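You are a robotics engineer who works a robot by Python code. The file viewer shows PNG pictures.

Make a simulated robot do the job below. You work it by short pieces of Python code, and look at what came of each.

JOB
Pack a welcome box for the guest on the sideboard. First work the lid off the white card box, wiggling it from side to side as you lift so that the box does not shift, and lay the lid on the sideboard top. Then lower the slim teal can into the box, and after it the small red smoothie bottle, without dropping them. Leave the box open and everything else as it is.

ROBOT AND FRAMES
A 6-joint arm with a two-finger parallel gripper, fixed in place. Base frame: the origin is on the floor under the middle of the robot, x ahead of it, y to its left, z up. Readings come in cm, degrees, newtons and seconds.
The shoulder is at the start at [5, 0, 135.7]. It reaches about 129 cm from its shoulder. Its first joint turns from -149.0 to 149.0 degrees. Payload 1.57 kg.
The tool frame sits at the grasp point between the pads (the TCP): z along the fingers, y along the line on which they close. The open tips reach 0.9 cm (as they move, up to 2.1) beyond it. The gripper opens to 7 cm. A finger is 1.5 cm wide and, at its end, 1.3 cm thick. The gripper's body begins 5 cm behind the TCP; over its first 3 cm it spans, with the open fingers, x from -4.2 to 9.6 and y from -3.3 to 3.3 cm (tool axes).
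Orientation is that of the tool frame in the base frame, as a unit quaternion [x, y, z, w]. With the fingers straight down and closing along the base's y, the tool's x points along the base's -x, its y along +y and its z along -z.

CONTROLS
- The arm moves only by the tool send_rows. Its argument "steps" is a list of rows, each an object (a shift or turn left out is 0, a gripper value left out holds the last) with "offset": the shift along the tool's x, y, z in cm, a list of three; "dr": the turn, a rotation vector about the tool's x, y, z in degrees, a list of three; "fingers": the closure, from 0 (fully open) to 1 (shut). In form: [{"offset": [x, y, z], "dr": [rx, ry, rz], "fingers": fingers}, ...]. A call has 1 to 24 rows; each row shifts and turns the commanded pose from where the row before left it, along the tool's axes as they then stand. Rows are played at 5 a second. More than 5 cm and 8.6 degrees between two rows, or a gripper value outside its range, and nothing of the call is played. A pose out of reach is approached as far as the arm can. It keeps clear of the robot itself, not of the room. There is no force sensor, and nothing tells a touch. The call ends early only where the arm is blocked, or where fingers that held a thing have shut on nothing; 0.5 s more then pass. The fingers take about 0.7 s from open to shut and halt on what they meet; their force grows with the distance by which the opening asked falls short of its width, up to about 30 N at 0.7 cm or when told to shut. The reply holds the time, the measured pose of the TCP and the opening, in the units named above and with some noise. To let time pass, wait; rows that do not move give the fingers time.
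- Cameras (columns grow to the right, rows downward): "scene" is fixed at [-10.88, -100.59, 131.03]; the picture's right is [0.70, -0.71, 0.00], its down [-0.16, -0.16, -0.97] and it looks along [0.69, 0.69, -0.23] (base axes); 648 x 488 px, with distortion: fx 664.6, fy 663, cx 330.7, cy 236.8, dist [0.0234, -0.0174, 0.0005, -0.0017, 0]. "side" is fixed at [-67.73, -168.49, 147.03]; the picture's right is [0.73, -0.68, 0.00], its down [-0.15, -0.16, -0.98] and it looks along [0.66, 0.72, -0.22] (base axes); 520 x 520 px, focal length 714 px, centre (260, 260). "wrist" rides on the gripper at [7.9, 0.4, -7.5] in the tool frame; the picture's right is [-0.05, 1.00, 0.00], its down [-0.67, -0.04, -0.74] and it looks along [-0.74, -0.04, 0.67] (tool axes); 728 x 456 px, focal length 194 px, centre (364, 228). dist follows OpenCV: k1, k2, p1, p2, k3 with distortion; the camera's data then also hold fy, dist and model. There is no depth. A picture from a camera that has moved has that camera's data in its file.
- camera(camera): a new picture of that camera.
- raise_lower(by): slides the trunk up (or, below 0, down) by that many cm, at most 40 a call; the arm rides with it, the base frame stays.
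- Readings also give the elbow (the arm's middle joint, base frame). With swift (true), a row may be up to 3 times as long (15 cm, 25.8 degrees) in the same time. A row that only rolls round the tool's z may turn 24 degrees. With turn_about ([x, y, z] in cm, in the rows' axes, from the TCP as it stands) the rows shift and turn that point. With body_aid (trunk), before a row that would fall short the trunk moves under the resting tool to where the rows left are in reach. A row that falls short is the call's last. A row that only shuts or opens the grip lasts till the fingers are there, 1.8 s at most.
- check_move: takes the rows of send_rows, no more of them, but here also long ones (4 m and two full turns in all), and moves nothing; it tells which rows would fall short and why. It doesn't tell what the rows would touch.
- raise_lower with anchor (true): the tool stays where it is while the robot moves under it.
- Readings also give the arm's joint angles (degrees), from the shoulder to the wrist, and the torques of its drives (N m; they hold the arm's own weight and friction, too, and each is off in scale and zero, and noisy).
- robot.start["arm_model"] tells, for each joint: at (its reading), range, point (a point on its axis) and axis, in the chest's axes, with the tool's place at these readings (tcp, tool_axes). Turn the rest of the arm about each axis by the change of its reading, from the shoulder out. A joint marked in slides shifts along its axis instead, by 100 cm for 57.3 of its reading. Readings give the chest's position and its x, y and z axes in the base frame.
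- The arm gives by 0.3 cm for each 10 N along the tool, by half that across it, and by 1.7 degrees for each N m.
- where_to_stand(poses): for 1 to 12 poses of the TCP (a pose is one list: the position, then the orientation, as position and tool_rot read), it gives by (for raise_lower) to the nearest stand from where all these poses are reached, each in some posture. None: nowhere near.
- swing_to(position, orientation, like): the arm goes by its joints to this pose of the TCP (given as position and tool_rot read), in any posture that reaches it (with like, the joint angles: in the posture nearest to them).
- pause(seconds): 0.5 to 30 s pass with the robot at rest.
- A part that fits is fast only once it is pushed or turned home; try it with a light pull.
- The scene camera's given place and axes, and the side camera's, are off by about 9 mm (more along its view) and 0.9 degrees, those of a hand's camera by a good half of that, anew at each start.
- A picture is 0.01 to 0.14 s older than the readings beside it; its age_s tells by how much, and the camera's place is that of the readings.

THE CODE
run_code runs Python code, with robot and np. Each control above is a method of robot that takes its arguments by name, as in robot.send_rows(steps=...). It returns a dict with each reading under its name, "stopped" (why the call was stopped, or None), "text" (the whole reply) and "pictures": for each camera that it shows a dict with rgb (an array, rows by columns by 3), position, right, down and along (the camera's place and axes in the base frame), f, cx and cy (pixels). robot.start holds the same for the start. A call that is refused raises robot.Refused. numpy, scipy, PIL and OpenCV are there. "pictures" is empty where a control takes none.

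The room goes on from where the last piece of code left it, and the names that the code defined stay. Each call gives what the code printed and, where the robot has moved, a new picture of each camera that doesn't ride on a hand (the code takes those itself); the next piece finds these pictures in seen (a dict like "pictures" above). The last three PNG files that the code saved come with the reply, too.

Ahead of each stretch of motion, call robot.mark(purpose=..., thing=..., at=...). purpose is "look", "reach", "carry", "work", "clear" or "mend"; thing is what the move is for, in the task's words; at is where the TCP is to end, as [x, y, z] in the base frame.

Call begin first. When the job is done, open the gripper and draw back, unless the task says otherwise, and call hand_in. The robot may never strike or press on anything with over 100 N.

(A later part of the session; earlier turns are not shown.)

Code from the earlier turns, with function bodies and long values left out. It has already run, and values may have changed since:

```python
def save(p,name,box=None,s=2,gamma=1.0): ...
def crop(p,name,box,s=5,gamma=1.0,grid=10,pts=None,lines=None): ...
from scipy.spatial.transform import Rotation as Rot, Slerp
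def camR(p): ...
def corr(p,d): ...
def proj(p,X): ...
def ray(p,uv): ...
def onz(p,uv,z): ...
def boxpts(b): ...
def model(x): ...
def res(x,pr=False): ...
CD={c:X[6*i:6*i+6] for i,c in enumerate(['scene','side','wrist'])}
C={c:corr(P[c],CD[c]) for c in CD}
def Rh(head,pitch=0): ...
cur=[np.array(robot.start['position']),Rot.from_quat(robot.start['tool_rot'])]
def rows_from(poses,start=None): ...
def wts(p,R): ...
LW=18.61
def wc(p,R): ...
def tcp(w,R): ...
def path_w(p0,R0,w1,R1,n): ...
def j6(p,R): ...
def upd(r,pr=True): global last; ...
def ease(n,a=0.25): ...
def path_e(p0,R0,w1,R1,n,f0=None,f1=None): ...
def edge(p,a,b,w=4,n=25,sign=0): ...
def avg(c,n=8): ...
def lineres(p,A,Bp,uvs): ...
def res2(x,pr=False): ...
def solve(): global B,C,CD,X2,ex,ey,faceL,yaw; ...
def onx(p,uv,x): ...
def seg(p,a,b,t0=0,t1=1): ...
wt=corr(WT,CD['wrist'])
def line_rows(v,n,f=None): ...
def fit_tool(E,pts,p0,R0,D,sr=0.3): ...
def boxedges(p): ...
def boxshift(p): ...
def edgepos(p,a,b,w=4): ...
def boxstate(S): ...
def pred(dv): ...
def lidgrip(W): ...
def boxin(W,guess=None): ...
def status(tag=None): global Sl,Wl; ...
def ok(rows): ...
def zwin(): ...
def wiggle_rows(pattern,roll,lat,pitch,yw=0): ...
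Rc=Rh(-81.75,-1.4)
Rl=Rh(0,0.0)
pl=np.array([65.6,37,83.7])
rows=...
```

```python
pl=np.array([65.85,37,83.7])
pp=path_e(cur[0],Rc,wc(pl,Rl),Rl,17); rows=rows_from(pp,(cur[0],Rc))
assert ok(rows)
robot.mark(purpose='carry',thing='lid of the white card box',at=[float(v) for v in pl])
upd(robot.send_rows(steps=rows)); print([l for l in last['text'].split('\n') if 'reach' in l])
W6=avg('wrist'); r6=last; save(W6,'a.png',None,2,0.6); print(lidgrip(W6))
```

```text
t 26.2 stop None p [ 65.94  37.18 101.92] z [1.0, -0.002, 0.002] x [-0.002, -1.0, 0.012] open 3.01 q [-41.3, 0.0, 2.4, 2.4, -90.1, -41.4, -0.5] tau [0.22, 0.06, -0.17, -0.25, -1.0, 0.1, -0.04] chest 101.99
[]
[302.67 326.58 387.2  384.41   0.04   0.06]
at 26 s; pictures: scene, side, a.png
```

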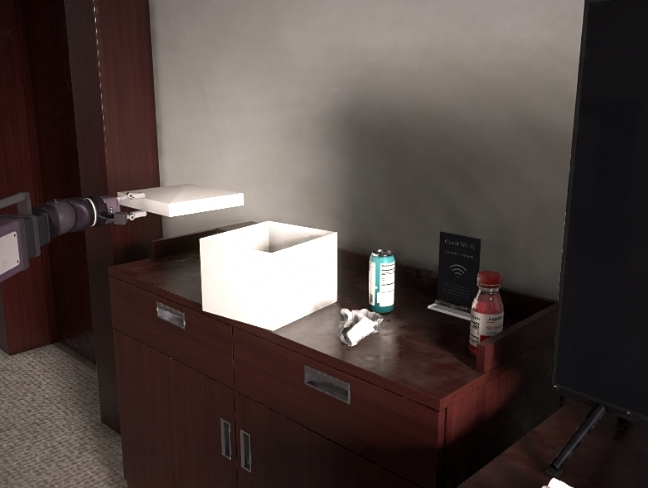

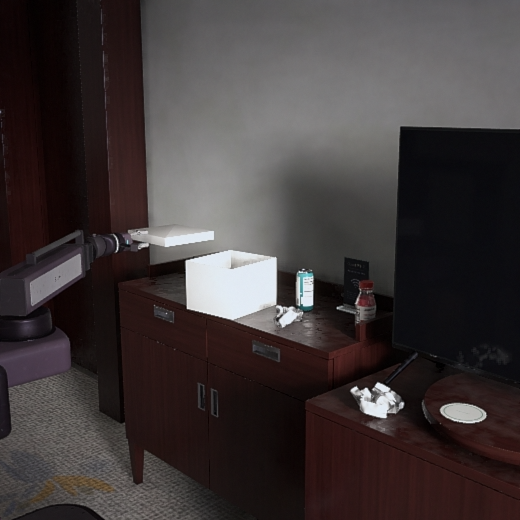

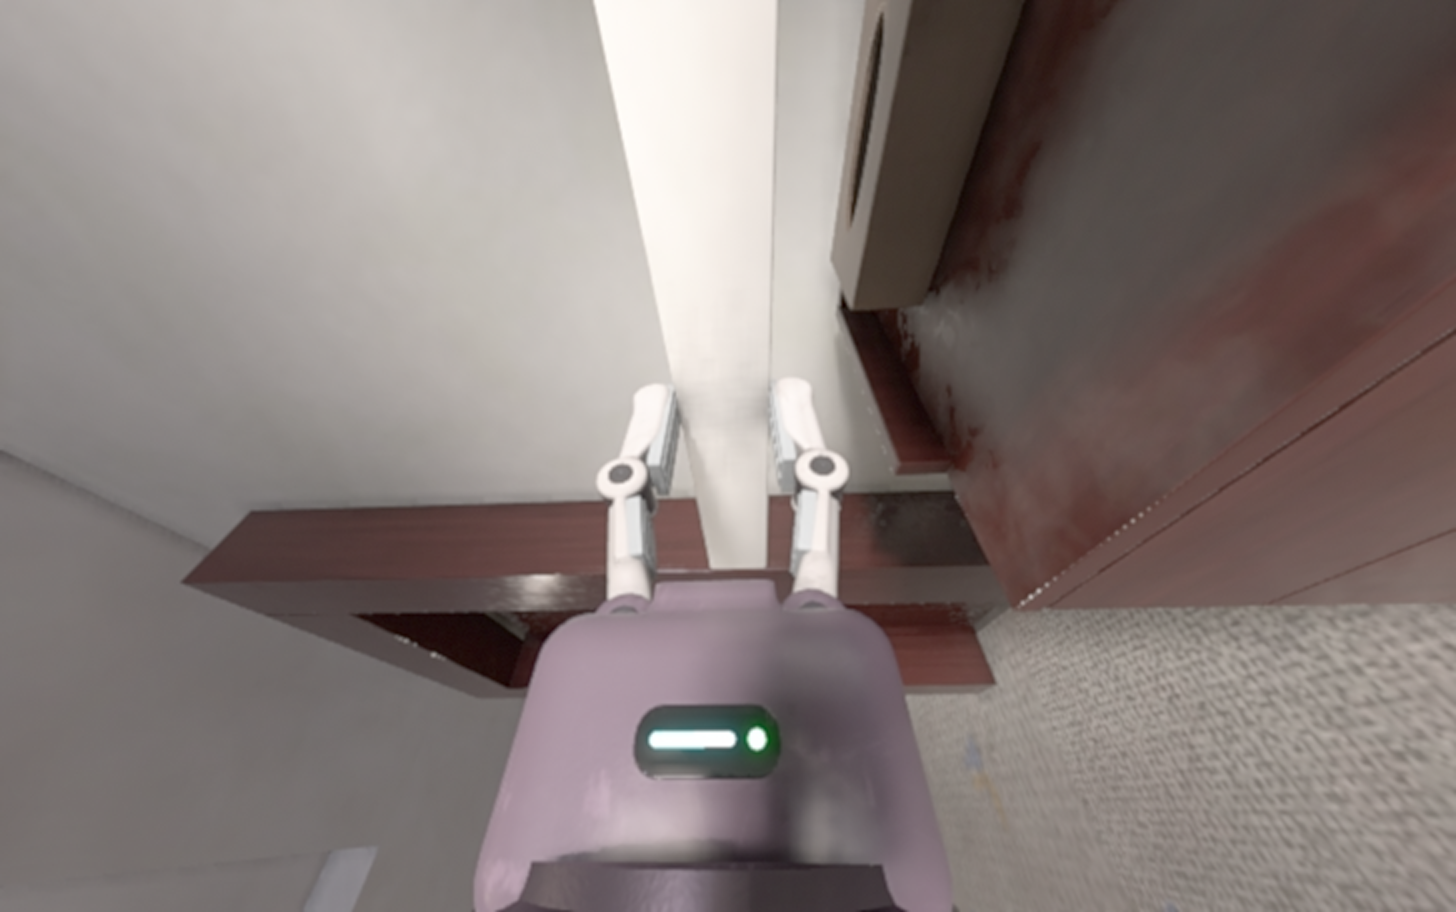

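```python
upd(robot.raise_lower(by=-16.0)); r7=last
W7=avg('wrist'); S7={c:avg(c) for c in ('scene','side')}
D=model(X2)
w6=corr(W6,CD['wrist']); w7=corr(W7,CD['wrist'])
print([onz(w6,uv,82.2) for uv in [(508.5,303),(566,260),(727,139)]])
crop(W7,'a.png',(330,0,630,340),4,0.6,pts=[proj(w7,D['tFR']+(D['tFL']-D['tFR'])*t) for t in np.linspace(.7,1,10)])
crop(S7['scene'],'b.png',(70,230,220,330),8,0.6)
```

```text
t 28.5 stop None p [65.93 37.19 86.  ] z [1.0, -0.001, -0.003] x [-0.001, -1.0, 0.009] open 3.01 q [-41.4, 0.0, 2.4, 2.4, -89.8, -41.5, -0.7] tau [-0.19, 0.08, 0.11, 0.04, -0.89, 0.04, -0.08] chest 86.14
[array([68.75, 57.85, 82.2 ]), array([68.69, 46.57, 82.2 ]), array([68.64, 34.67, 82.2 ])]
at 28 s; pictures: scene, side, a.png, b.png
```

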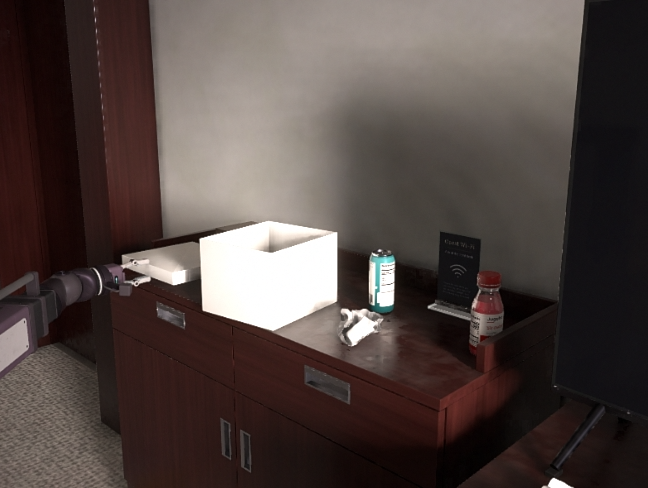

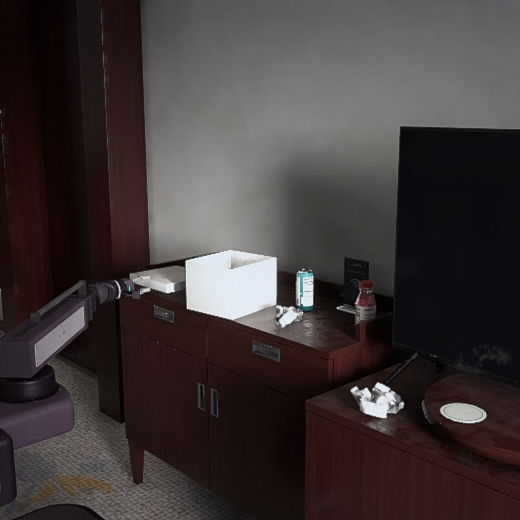

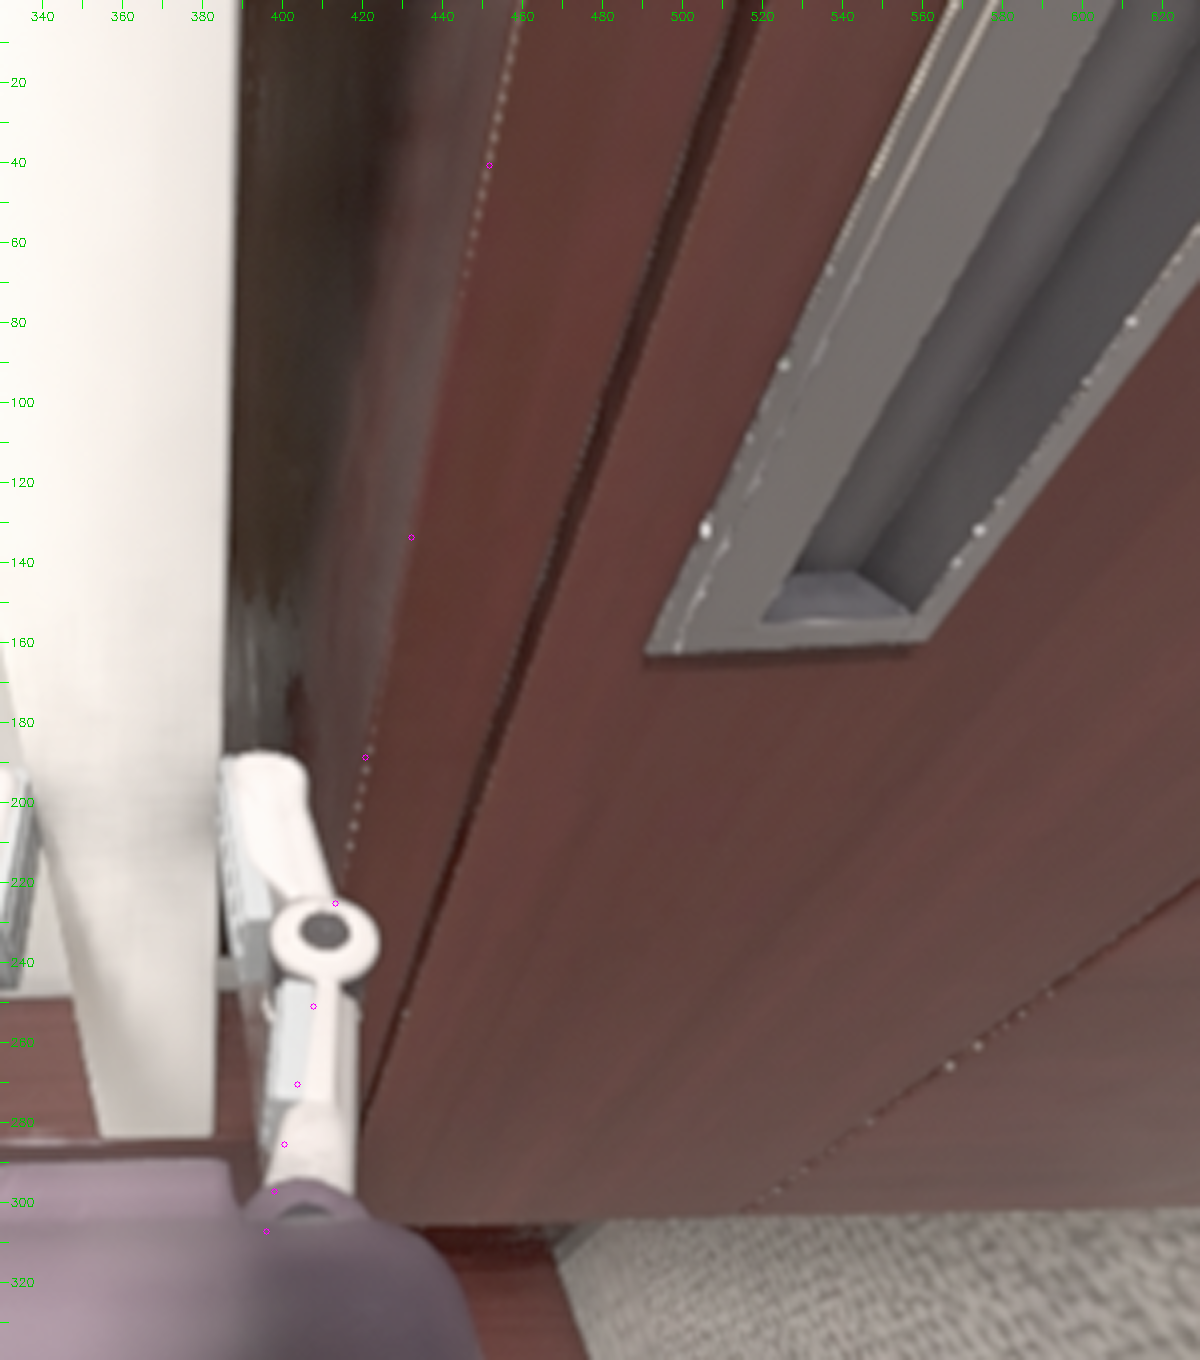

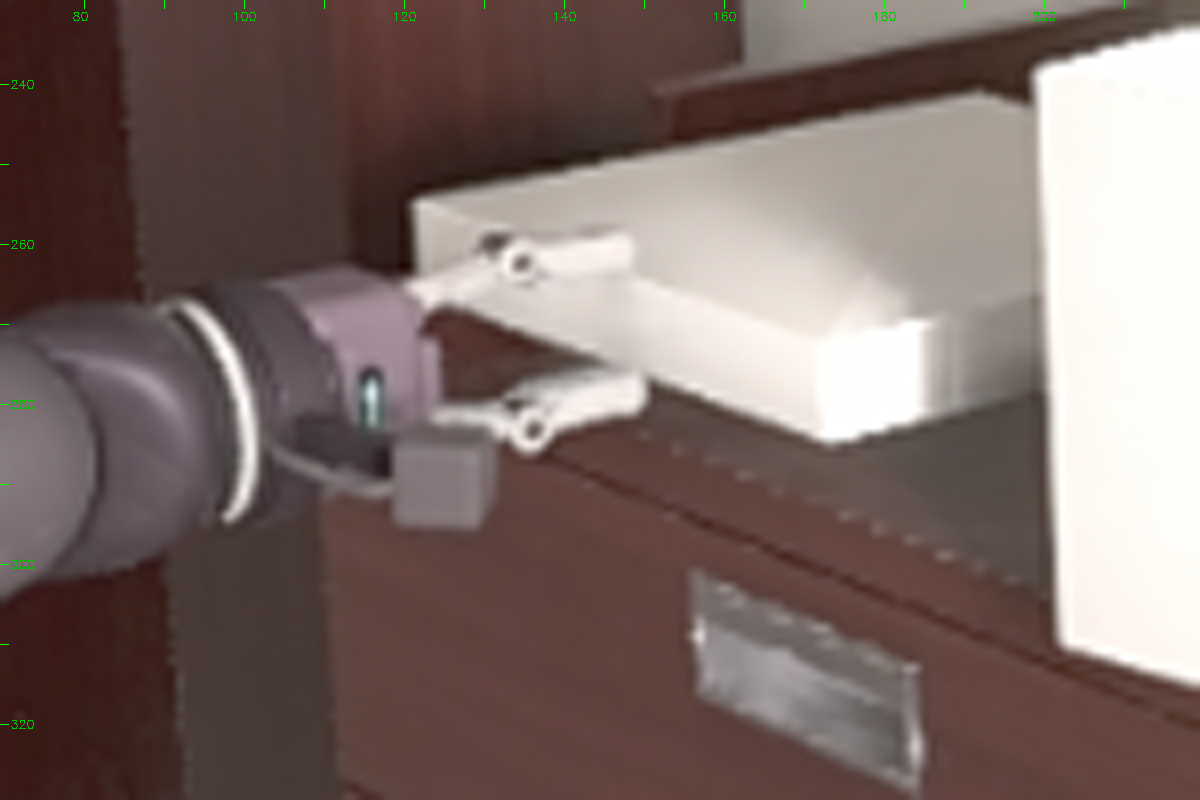

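```python
def plane(p,a,b):
    n=np.cross(ray(p,a),ray(p,b)); n/=np.linalg.norm(n); return n,n@p['position']
n1,d1=plane(w6,(508.5,303),(727,139)); n2,d2=plane(w7,(457.3,12),(416.9,211))
for y in (30,37,48):
    e=np.linalg.solve(np.array([n1,n2,[0,1,0]]),[d1,d2,y]); 
    Rt=camR(w7)@camR(wt).T; pt=w7['position']-Rt@wt['position']
    print(e,Rt.T@(e-pt))
print(pt,Rt)
# lid corners by scene camera against the model
for n,uv,loc in [('FLtop',(121.2,254.3),[-11.35-.3,-1.5,1.85]),('FRtop',(171.5,272),[11.35-.3,-1.5,1.85]),('FRbot',(172.3,284.8),[11.35-.3,1.5,1.85]),('BLtop',(192.3,240.7),[-11.35-.3,-1.5,22.55])]:
    print(n,proj(C['scene'],cur[0]+cur[1].apply(loc))-uv)
```

```text
[68.65 30.   82.16] [7.22 4.02 2.82]
[68.72 37.   82.09] [0.21 4.01 2.88]
[68.83 48.   81.97] [-10.79   4.     2.97]
[65.85 37.27 86.1 ] [[-0.   -0.    1.  ]
 [-1.   -0.01 -0.  ]
 [ 0.01 -1.   -0.  ]]
FLtop [0.49 0.48]
FRtop [1.03 0.32]
FRbot [0.95 0.18]
BLtop [-0.42  0.06]
at 28 s; pictures: none, as the robot has not moved
```

```python
upd(robot.raise_lower(by=-2.3)); r8=last
W8=avg('wrist'); S8={c:avg(c) for c in ('scene','side')}
print(lidgrip(W7),lidgrip(W8))
crop(W8,'a.png',(290,0,520,300),4,0.6)
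crop(S8['scene'],'b.png',(70,230,220,330),8,0.6)
```

```text
t 29.3 stop None p [65.94 37.16 83.76] z [1.0, 0.0, 0.004] x [-0.0, -1.0, 0.008] open 3.01 q [-41.4, 0.0, 2.4, 2.4, -90.3, -41.5, -0.2] tau [0.05, 0.08, 0.16, 0.02, -0.84, 0.04, -0.12] chest 83.53
[302.64 326.49 388.27 385.77   0.03   0.05] [302.66 326.53 388.15 385.66   0.02   0.04]
at 29 s; pictures: scene, side, a.png, b.png
```

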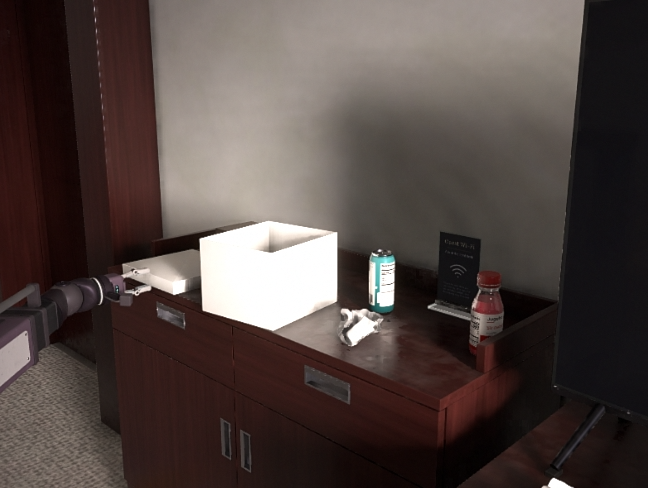

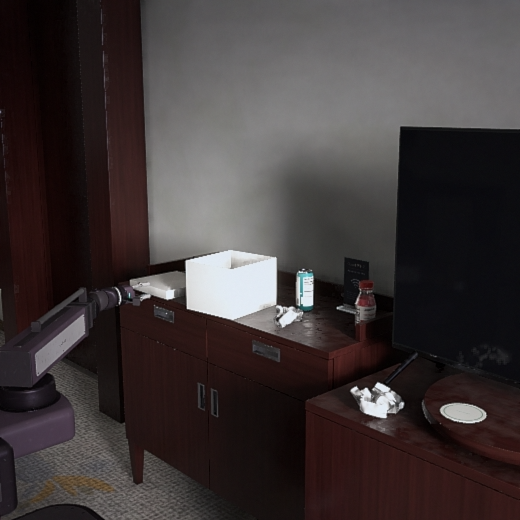

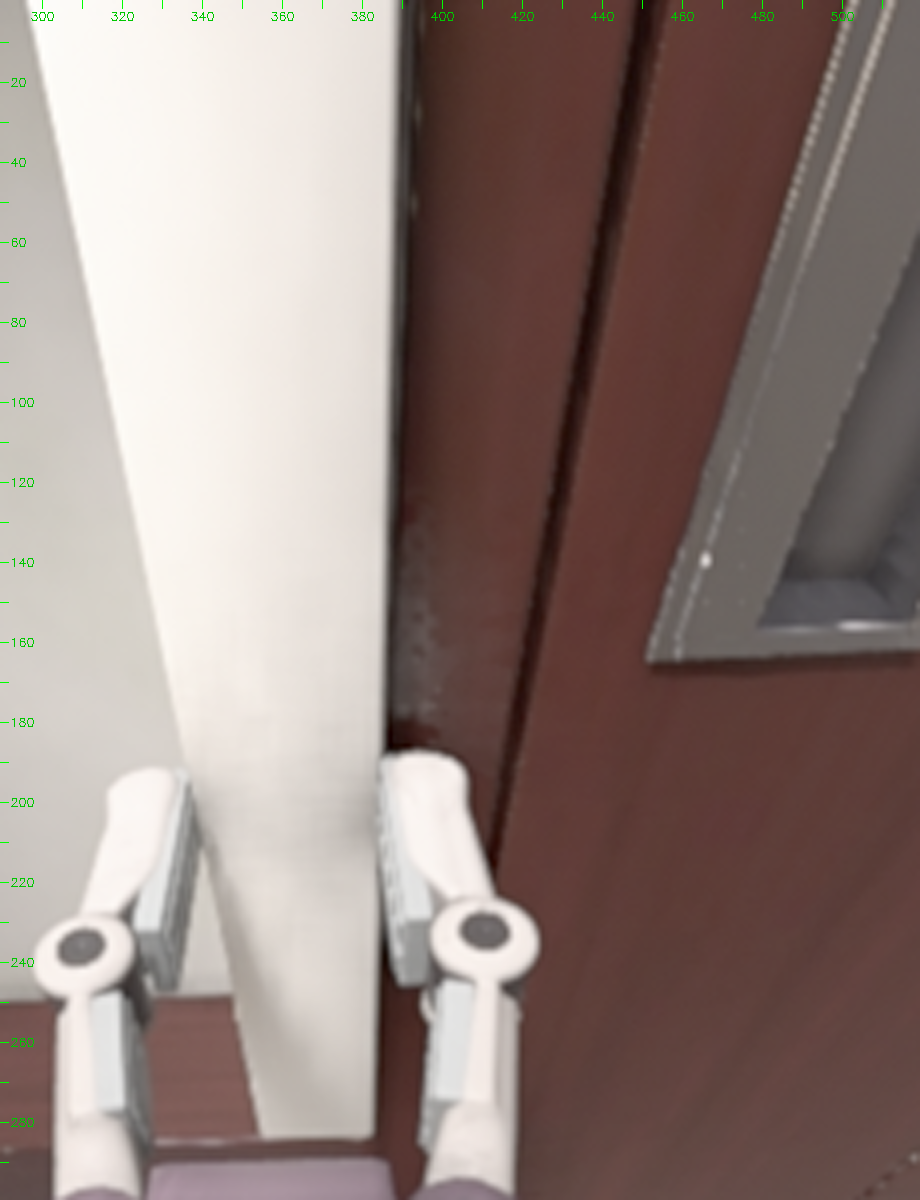

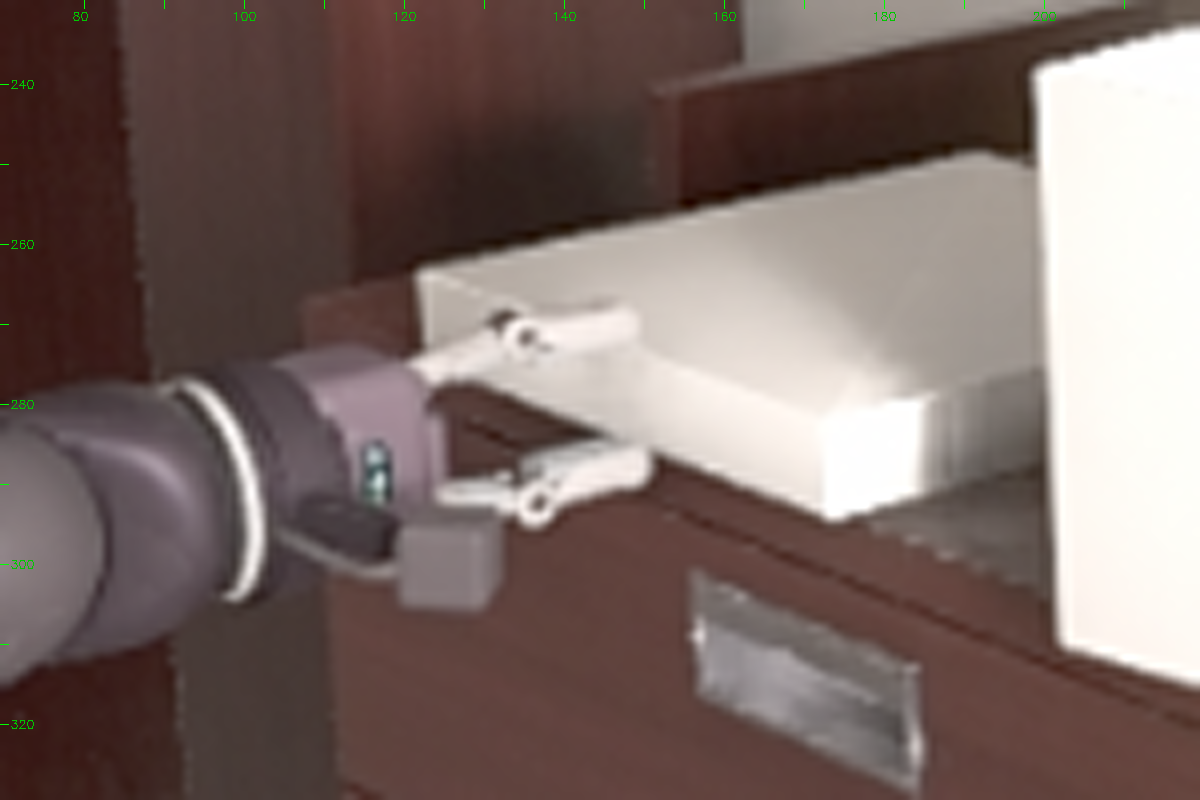

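```python
robot.mark(purpose='clear',thing='lid of the white card box',at=[65.9,37.2,88.0])
upd(robot.send_rows(steps=[dict(fingers=0.48,offset=[0,0,-.02]),dict(fingers=0.2,offset=[0,0,-.08]),dict(fingers=0.0,offset=[0,0,-.1])]))
W9=avg('wrist',3); print(lidgrip(W9)); crop(W9,'a.png',(240,0,520,300),3,0.6)
if last['opening']>6.5:
    upd(robot.raise_lower(by=4.25))
    W10=avg('wrist',3); crop(W10,'c.png',(240,0,560,300),3,0.6)
crop(avg('scene',3),'b.png',(70,220,220,330),8,0.6)
```

```text
t 30.8 stop None p [65.7  37.29 83.63] z [1.0, 0.001, 0.001] x [0.001, -1.0, 0.009] open 7.01 q [-41.5, 0.0, 2.4, 2.4, -90.2, -41.6, -0.4] tau [-0.08, 0.08, -0.07, -0.19, -0.88, -0.03, -0.03] chest 83.66
[310.4  331.21 394.87 389.55   0.05   0.05]
t 31.9 stop None p [65.64 37.31 87.93] z [1.0, 0.001, 0.001] x [0.001, -1.0, 0.009] open 7.01 q [-41.6, 0.0, 2.4, 2.4, -90.1, -41.7, -0.4] tau [-0.34, 0.09, 0.15, -0.1, -0.97, 0.01, 0.01] chest 87.98
at 32 s; pictures: scene, side, a.png, c.png, b.png
```

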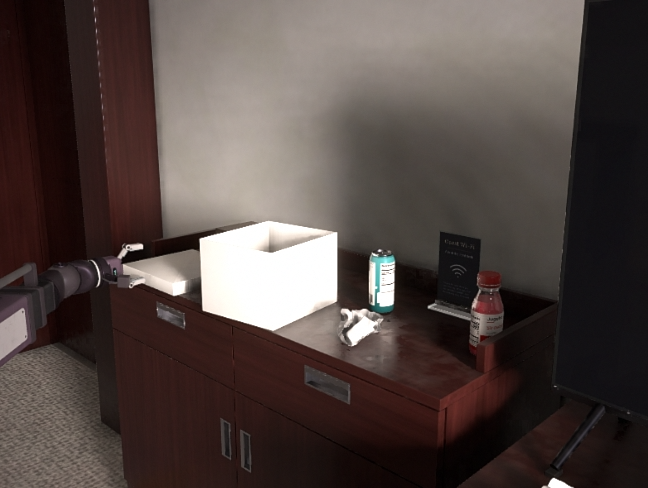

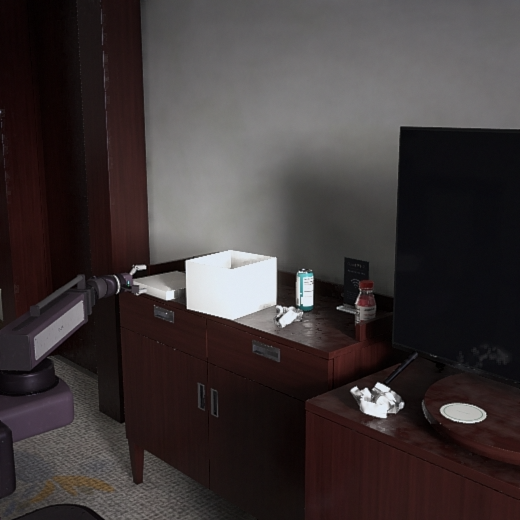

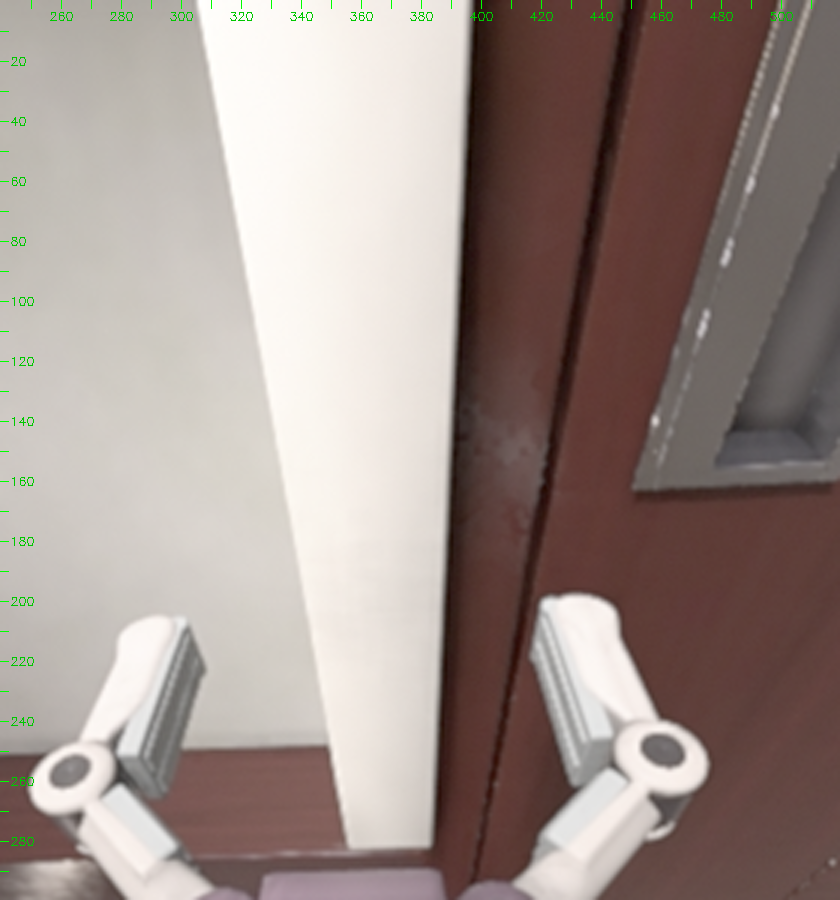

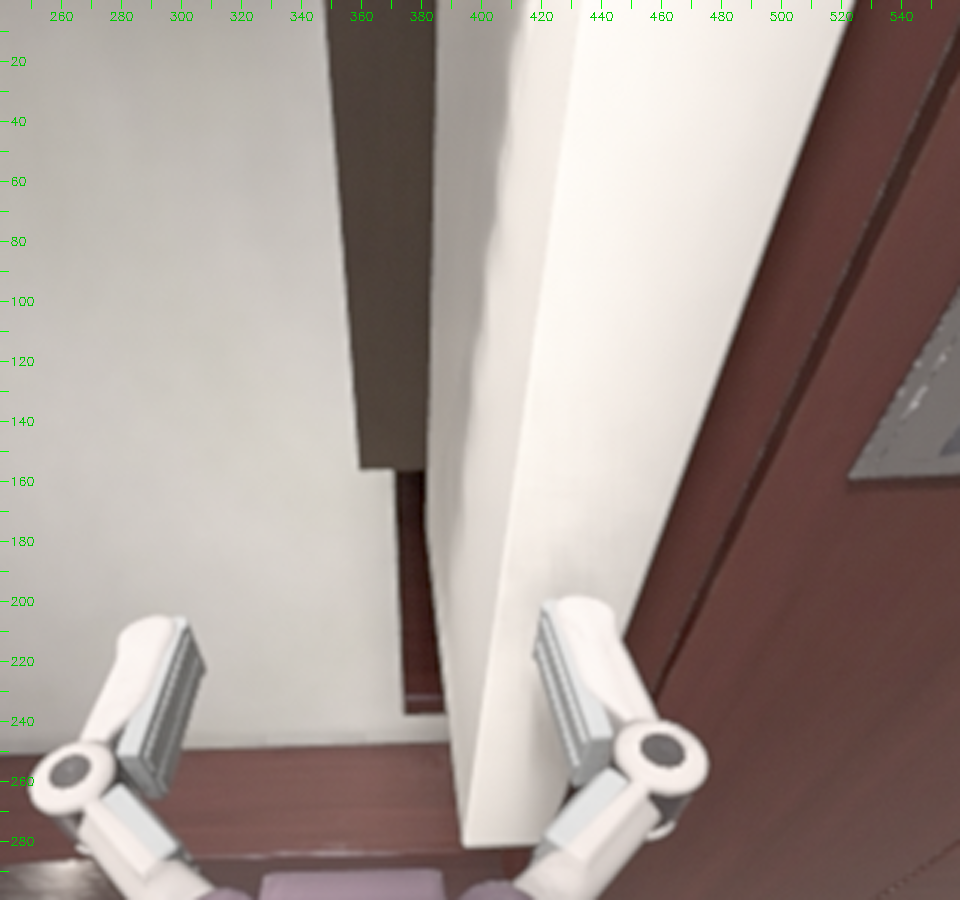

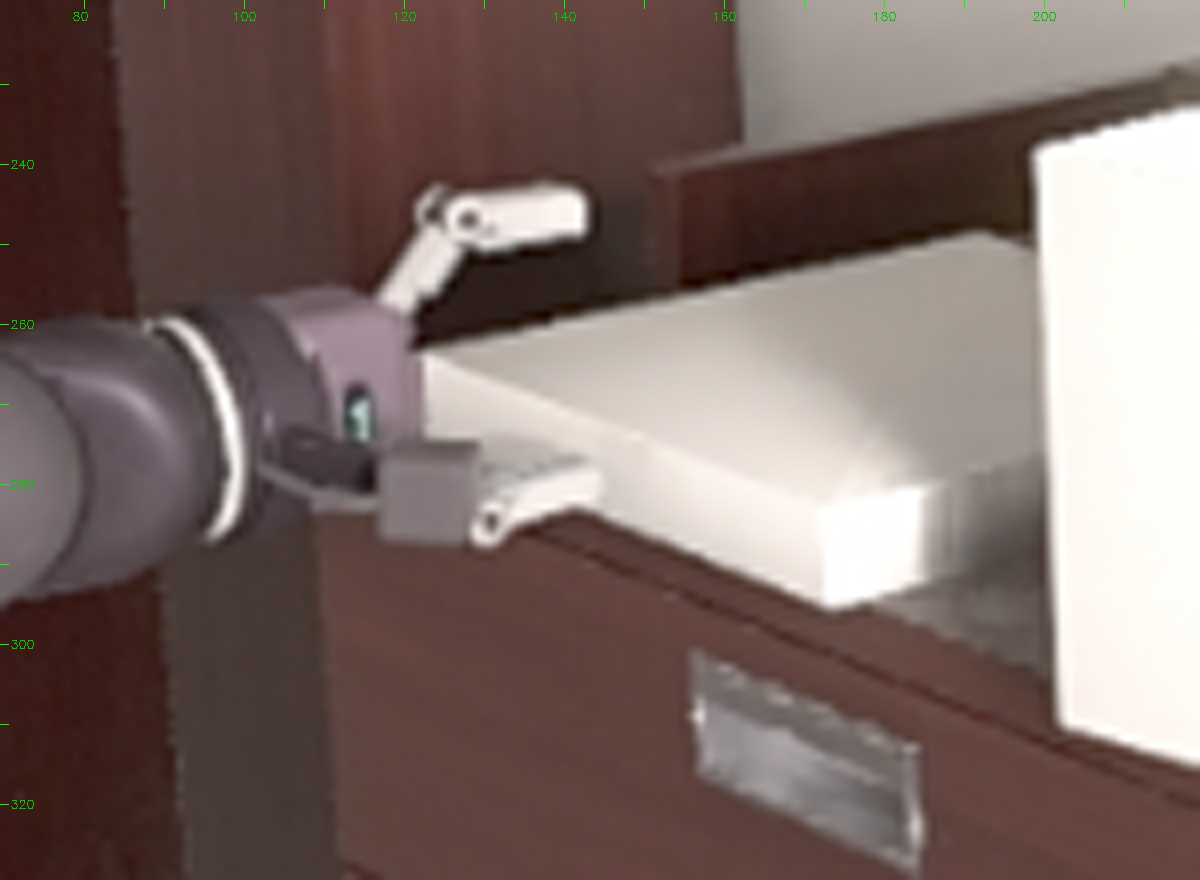

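```python
rows=[dict(offset=[0,0,d]) for d in (0.6,0.7,0.8,0.7,0.4,0.1,-0.5,-0.7)]
assert ok(rows)
robot.mark(purpose='work',thing='lid of the white card box',at=[69.0,37.3,87.9])
upd(robot.send_rows(steps=rows))
crop(avg('scene',3),'b.png',(70,220,220,330),8,0.6)
can=D['can'].copy(); cap=D['cap'].copy()
robot.mark(purpose='reach',thing='slim teal can',at=[float(can[0]),float(can[1]),93.3])
upd(robot.raise_lower(by=33.0))
W11=avg('wrist',4); save(W11,'a.png',None,2,0.6)
def fk(az,r,j5,j6,j7,h):
    A=Rot.from_euler('z',az,degrees=True)
    R=A*Rot.from_euler('x',j5,degrees=True)*Rot.from_euler('y',-(j6+90),degrees=True)*Rot.from_euler('z',-j7,degrees=True)*Rot.from_quat([0,1,0,0])
    return tcp(np.array([5.01,0,h])+A.apply([r,0,0]),R),R
def ik(p,R):
    w=wc(p,R); az=np.degrees(np.arctan2(w[1],w[0]-5.01)); r=np.hypot(w[0]-5.01,w[1])
    z=Rot.from_euler('z',-az,degrees=True).apply(R.apply([0,0,1])); j6=-np.degrees(np.arccos(z[0])); j5=np.degrees(np.arctan2(z[1],-z[2]))
    j7=np.degrees((fk(az,r,j5,j6,0,0)[1].inv()*R).as_rotvec()[2]); return np.array([az,r,j5,j6,j7,w[2]])
def Rdown(y): return Rot.from_euler('z',y,degrees=True)*Rot.from_quat([0,1,0,0])
print(ik(*cur),ik(np.array(robot.start['position']),Rdown(0)))
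def jpath(p1,R1,n,start=None,f=None):
    q0=ik(*(start or cur)); q1=ik(p1,R1); q1[5]=q0[5]
    return [(*fk(*(q0+(q1-q0)*t)),f) for t in ease(n)]
for n in range(18,25):
    rows=rows_from(jpath(can,Rdown(0),n))
    print(n,round(max(np.linalg.norm(r['offset']) for r in rows),2),round(max(np.linalg.norm(r['dr']) for r in rows),2),robot.check_move(steps=rows)['text'])
```

```text
t 34.0 stop None p [67.57 37.3  87.86] z [1.0, -0.004, 0.004] x [-0.004, -1.0, 0.008] open 7.01 q [-40.3, 0.0, 2.8, 2.8, -90.2, -40.3, -0.3] tau [-0.57, 0.06, 0.35, 0.15, -0.8, -0.08, -0.06] chest 87.98
t 38.1 stop None p [ 67.65  37.31 120.97] z [1.0, -0.003, 0.001] x [-0.003, -1.0, 0.009] open 7.01 q [-40.3, 0.0, 2.8, 2.8, -90.1, -40.3, -0.4] tau [-0.01, 0.11, -0.26, 0.13, -0.9, 0.05, 0.01] chest 120.79
[ 40.32  57.75 -90.09 -40.49  -0.45 120.95] [-28.35  72.12   0.   -90.   -28.35 135.71]
18 4.99 8.73 every row is in reach
19 4.74 8.25 every row is in reach
20 4.49 7.84 every row is in reach
21 4.25 7.48 every row is in reach
22 4.09 7.15 every row is in reach
23 3.92 6.83 every row is in reach
24 3.75 6.54 every row is in reach
at 38 s; pictures: scene, side, b.png, a.png
```

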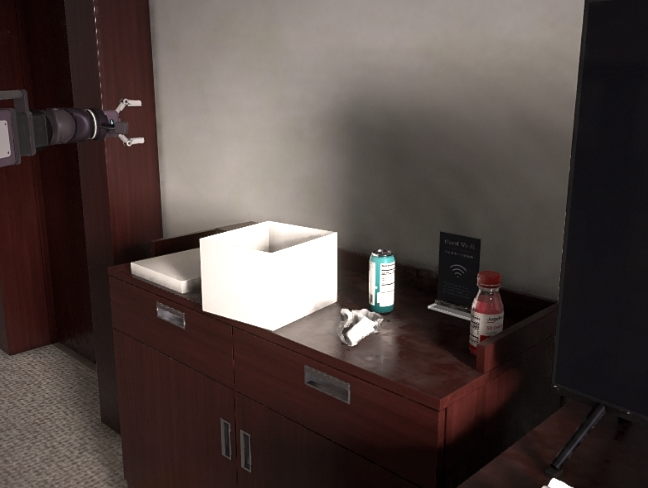

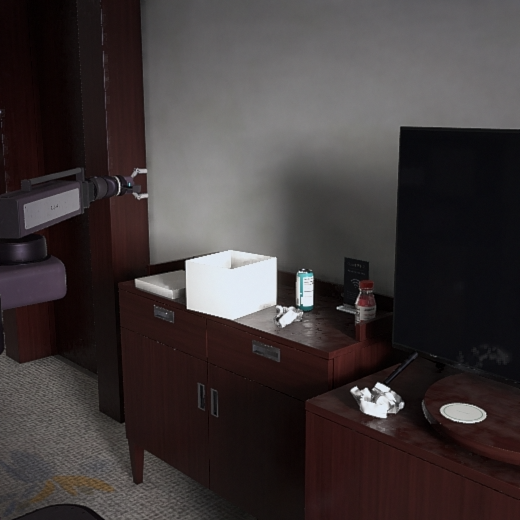

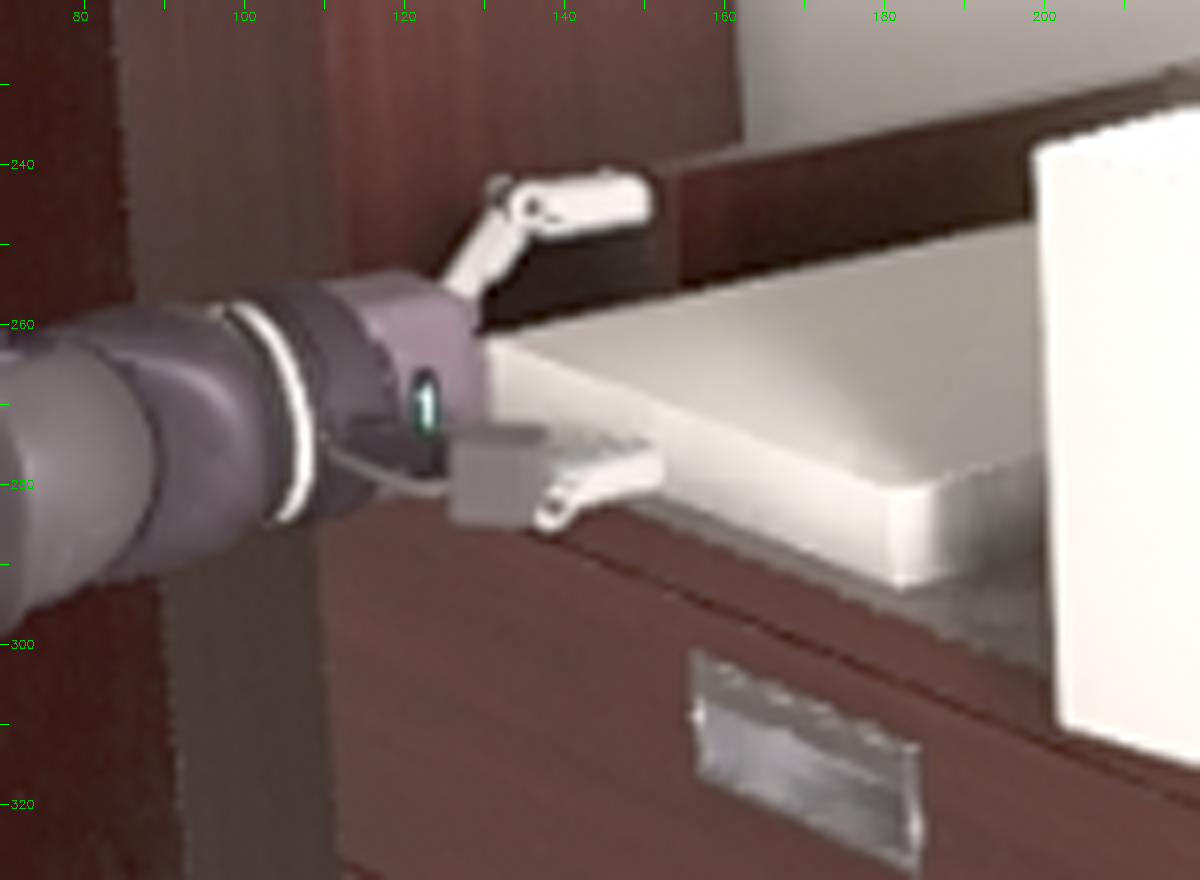

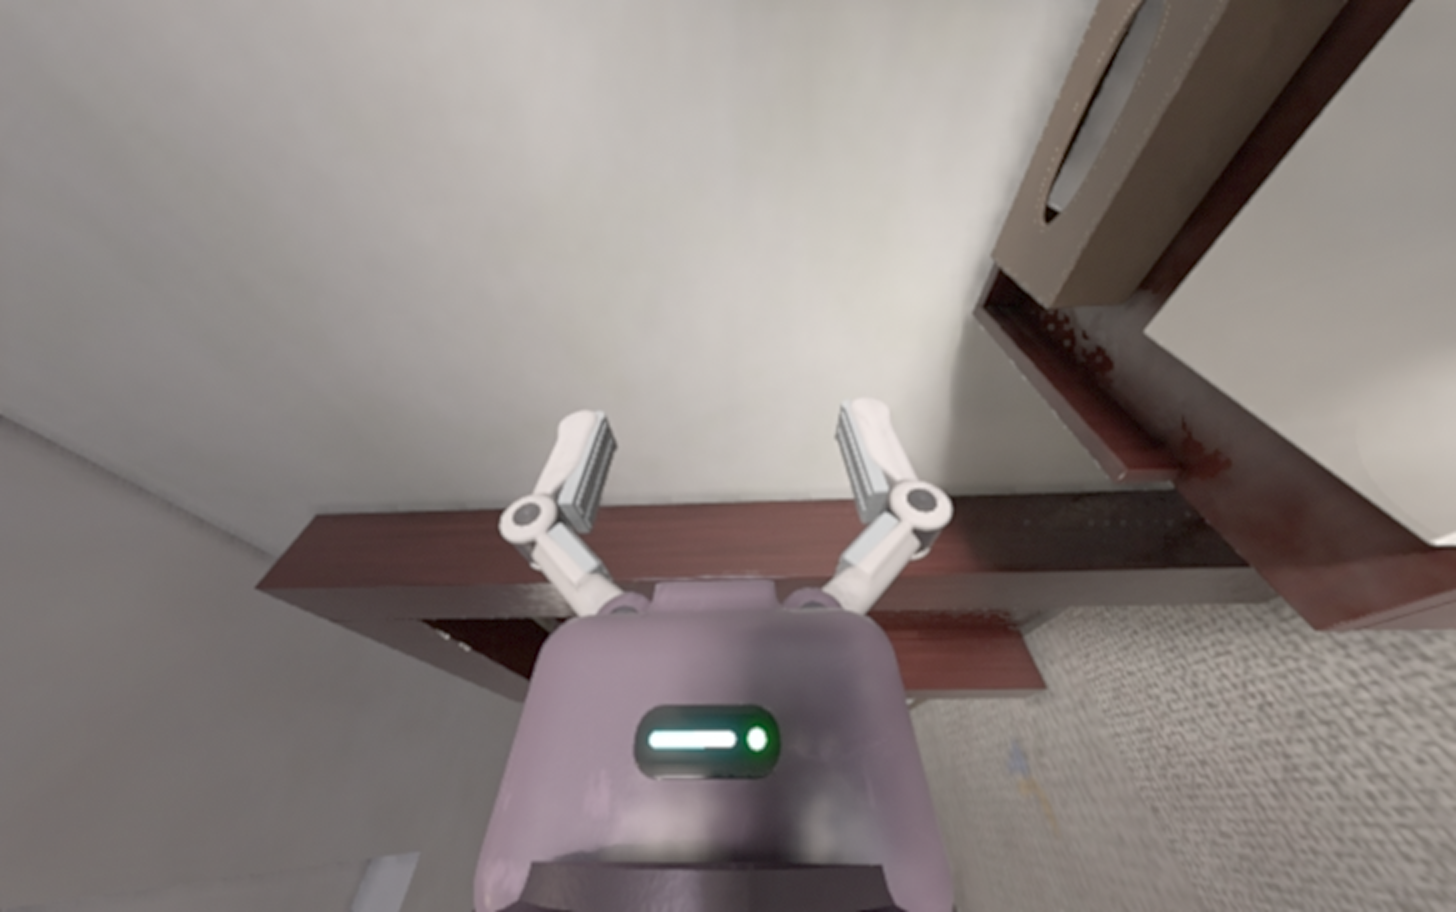

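```python
rows=rows_from(jpath(can+[0.1,0.1,0],Rdown(0),21)); assert ok(rows)
upd(robot.send_rows(steps=rows)); print([l for l in last['text'].split('\n') if 'reach' in l]); r12=last
W12=avg('wrist'); save(W12,'a.png',None,2,0.6); w12=corr(W12,CD['wrist'])
def circ(c,r,n=24): return [np.array(c)+r*np.array([np.cos(t),np.sin(t),0]) for t in np.linspace(0,2*np.pi,n,endpoint=False)]
crop(W12,'b.png',(290,80,440,230),7,0.7,pts=proj(w12,circ(can,2.2)))
S12=avg('scene'); crop(S12,'c.png',(330,170,430,320),7,0.7)
```

```text
t 40.4 stop None p [ 83.95  15.61 111.4 ] z [0.712, -0.48, -0.513] x [-0.652, -0.723, -0.228] open 7.01 q [-20.4, 0.0, 6.4, 6.4, -53.7, -60.1, -4.7] tau [-0.17, 0.07, 0.07, -0.08, -1.01, 0.31, 0.02] chest 120.79
["out of reach, approached as far as the arm can: row 9 (row 9: the arm can't take that pose from this posture; short by 1.0 cm and 2.0 degrees)"]
at 40 s; pictures: scene, side, a.png, b.png, c.png
```

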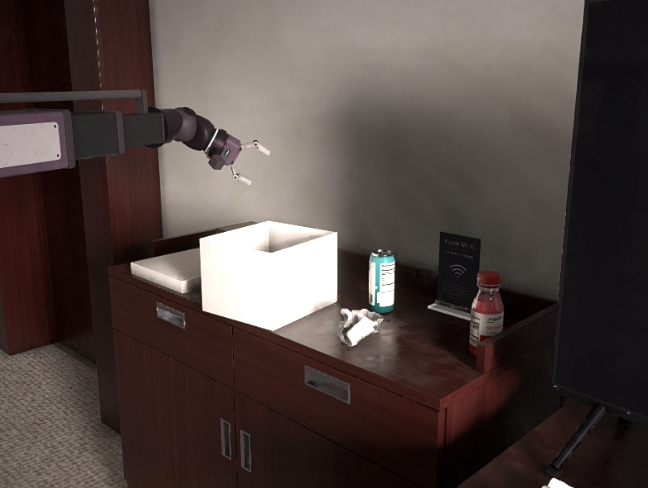

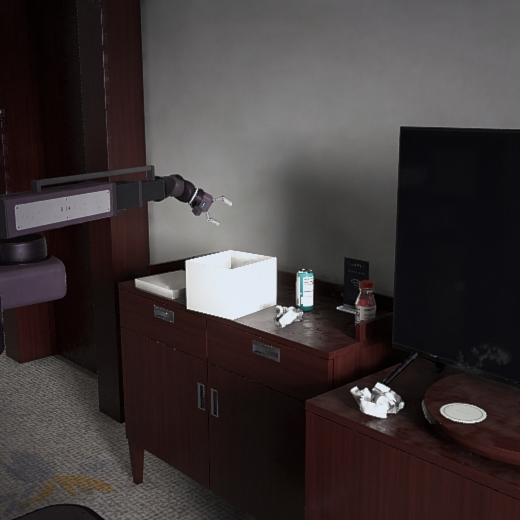

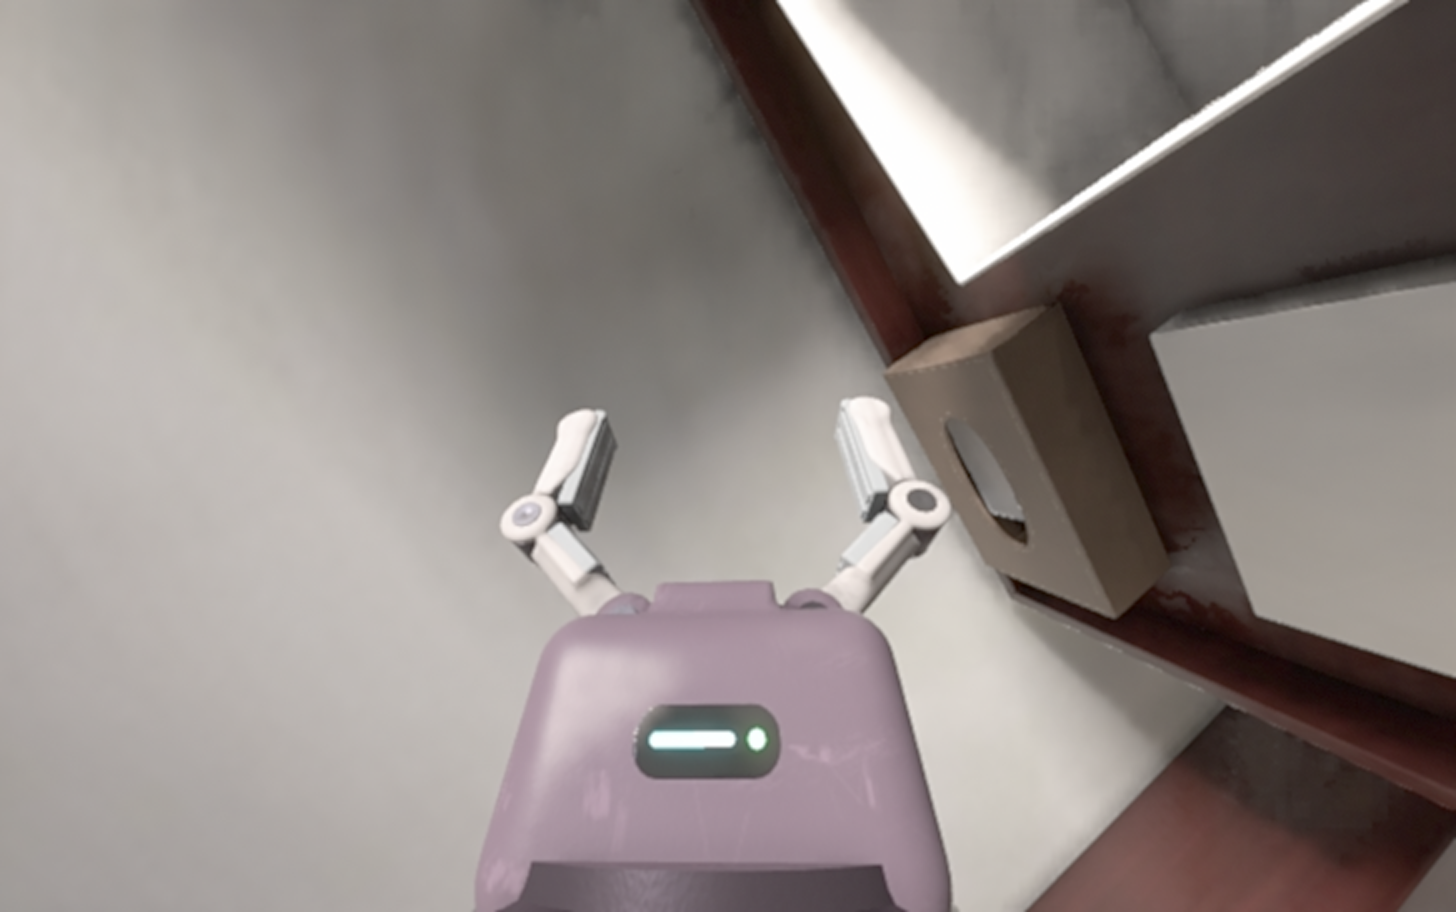

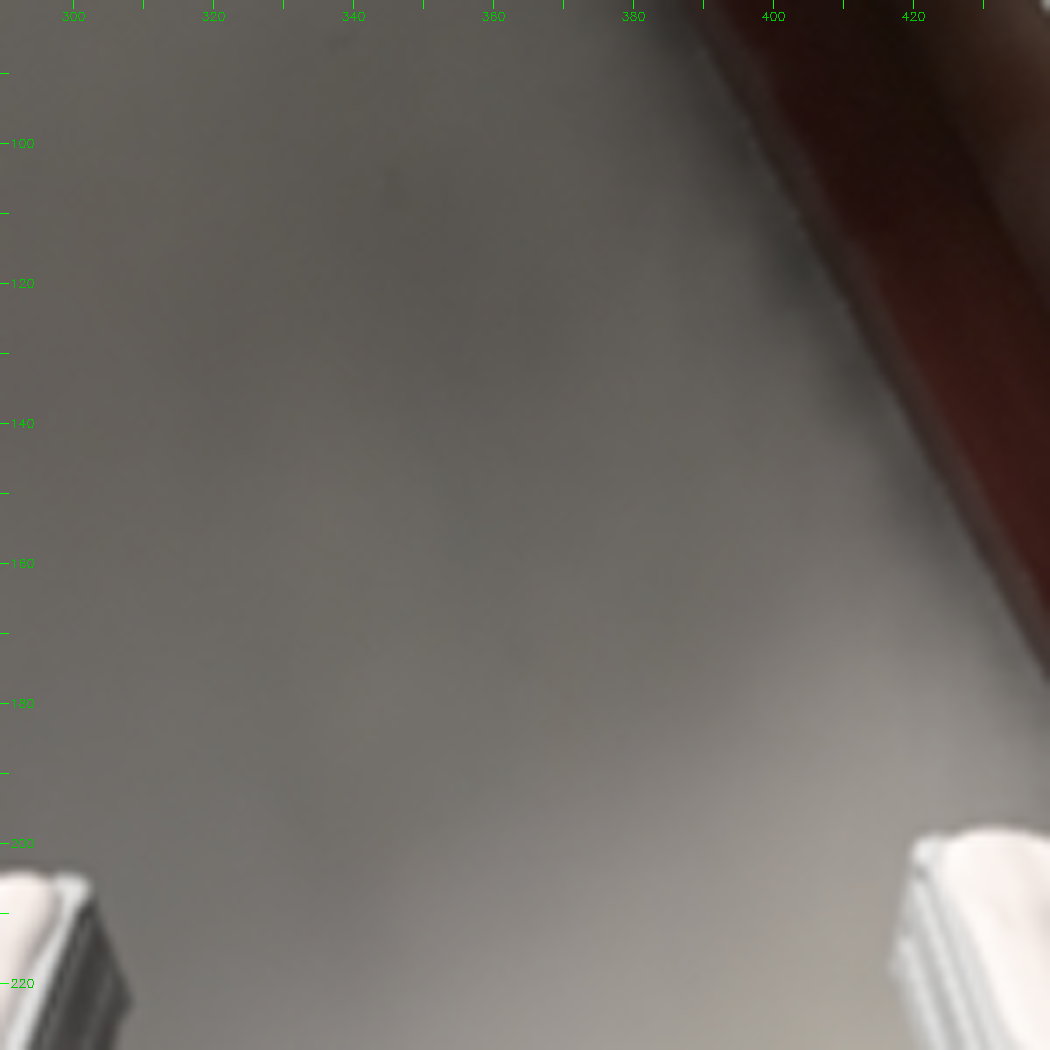

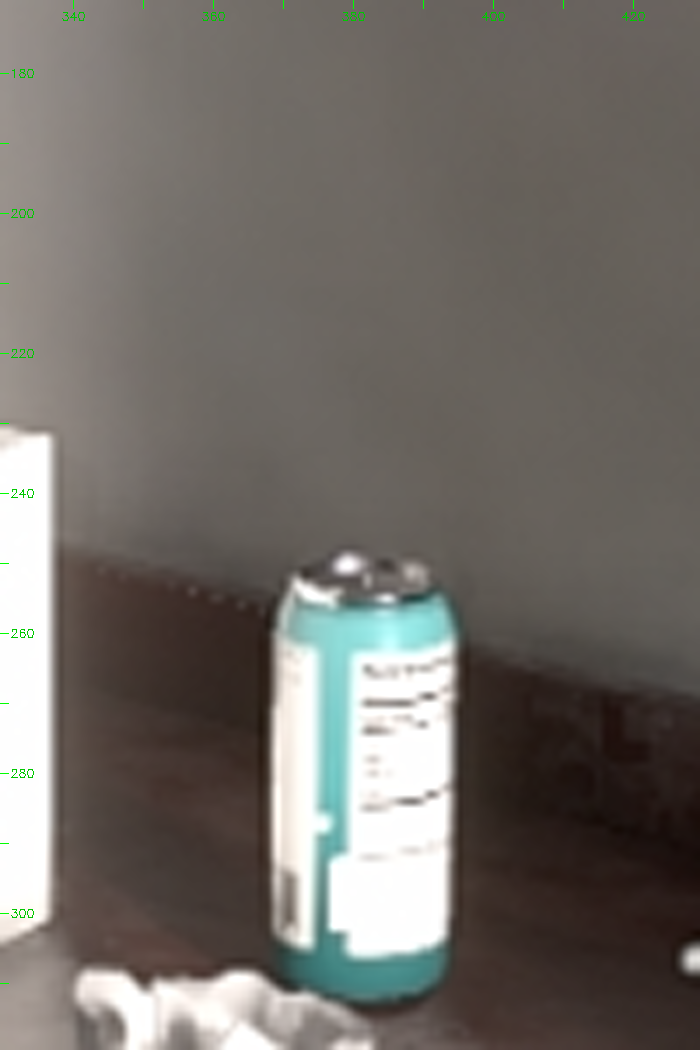

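```python
def swing(xy,R):
    h=wc(*cur)[2]; p=np.r_[xy[:2],h+R.apply([0,0,LW])[2]]; q=ik(p,R); s=(q[1]-48.04)/2*0.573
    return upd(robot.swing_to(position=[float(v) for v in p],orientation=[float(v) for v in R.as_quat()],like=[float(v) for v in (-q[0],0,s,s,q[2],q[3],q[4])]))
print(wc(*cur))
swing(can+[0.1,0.1,0],Rdown(0)); r12=last
W12=avg('wrist'); save(W12,'a.png',None,2,0.6); w12=corr(W12,CD['wrist'])
crop(W12,'b.png',(290,80,440,230),7,0.7,pts=proj(w12,circ(can,2.2)))
S12=avg('scene'); crop(S12,'c.png',(330,170,430,320),7,0.7)
```

```text
[ 70.71  24.54 120.95]
t 43.2 stop None p [ 91.99 -14.87 102.31] z [-0.002, 0.0, -1.0] x [-1.0, 0.002, 0.002] open 7.01 q [9.7, 0.0, 11.5, 11.5, 0.0, -90.1, -9.7] tau [-0.26, 0.1, 0.22, 0.16, 0.0, 0.0, -0.05] chest 120.83
at 43 s; pictures: scene, side, a.png, b.png, c.png
```

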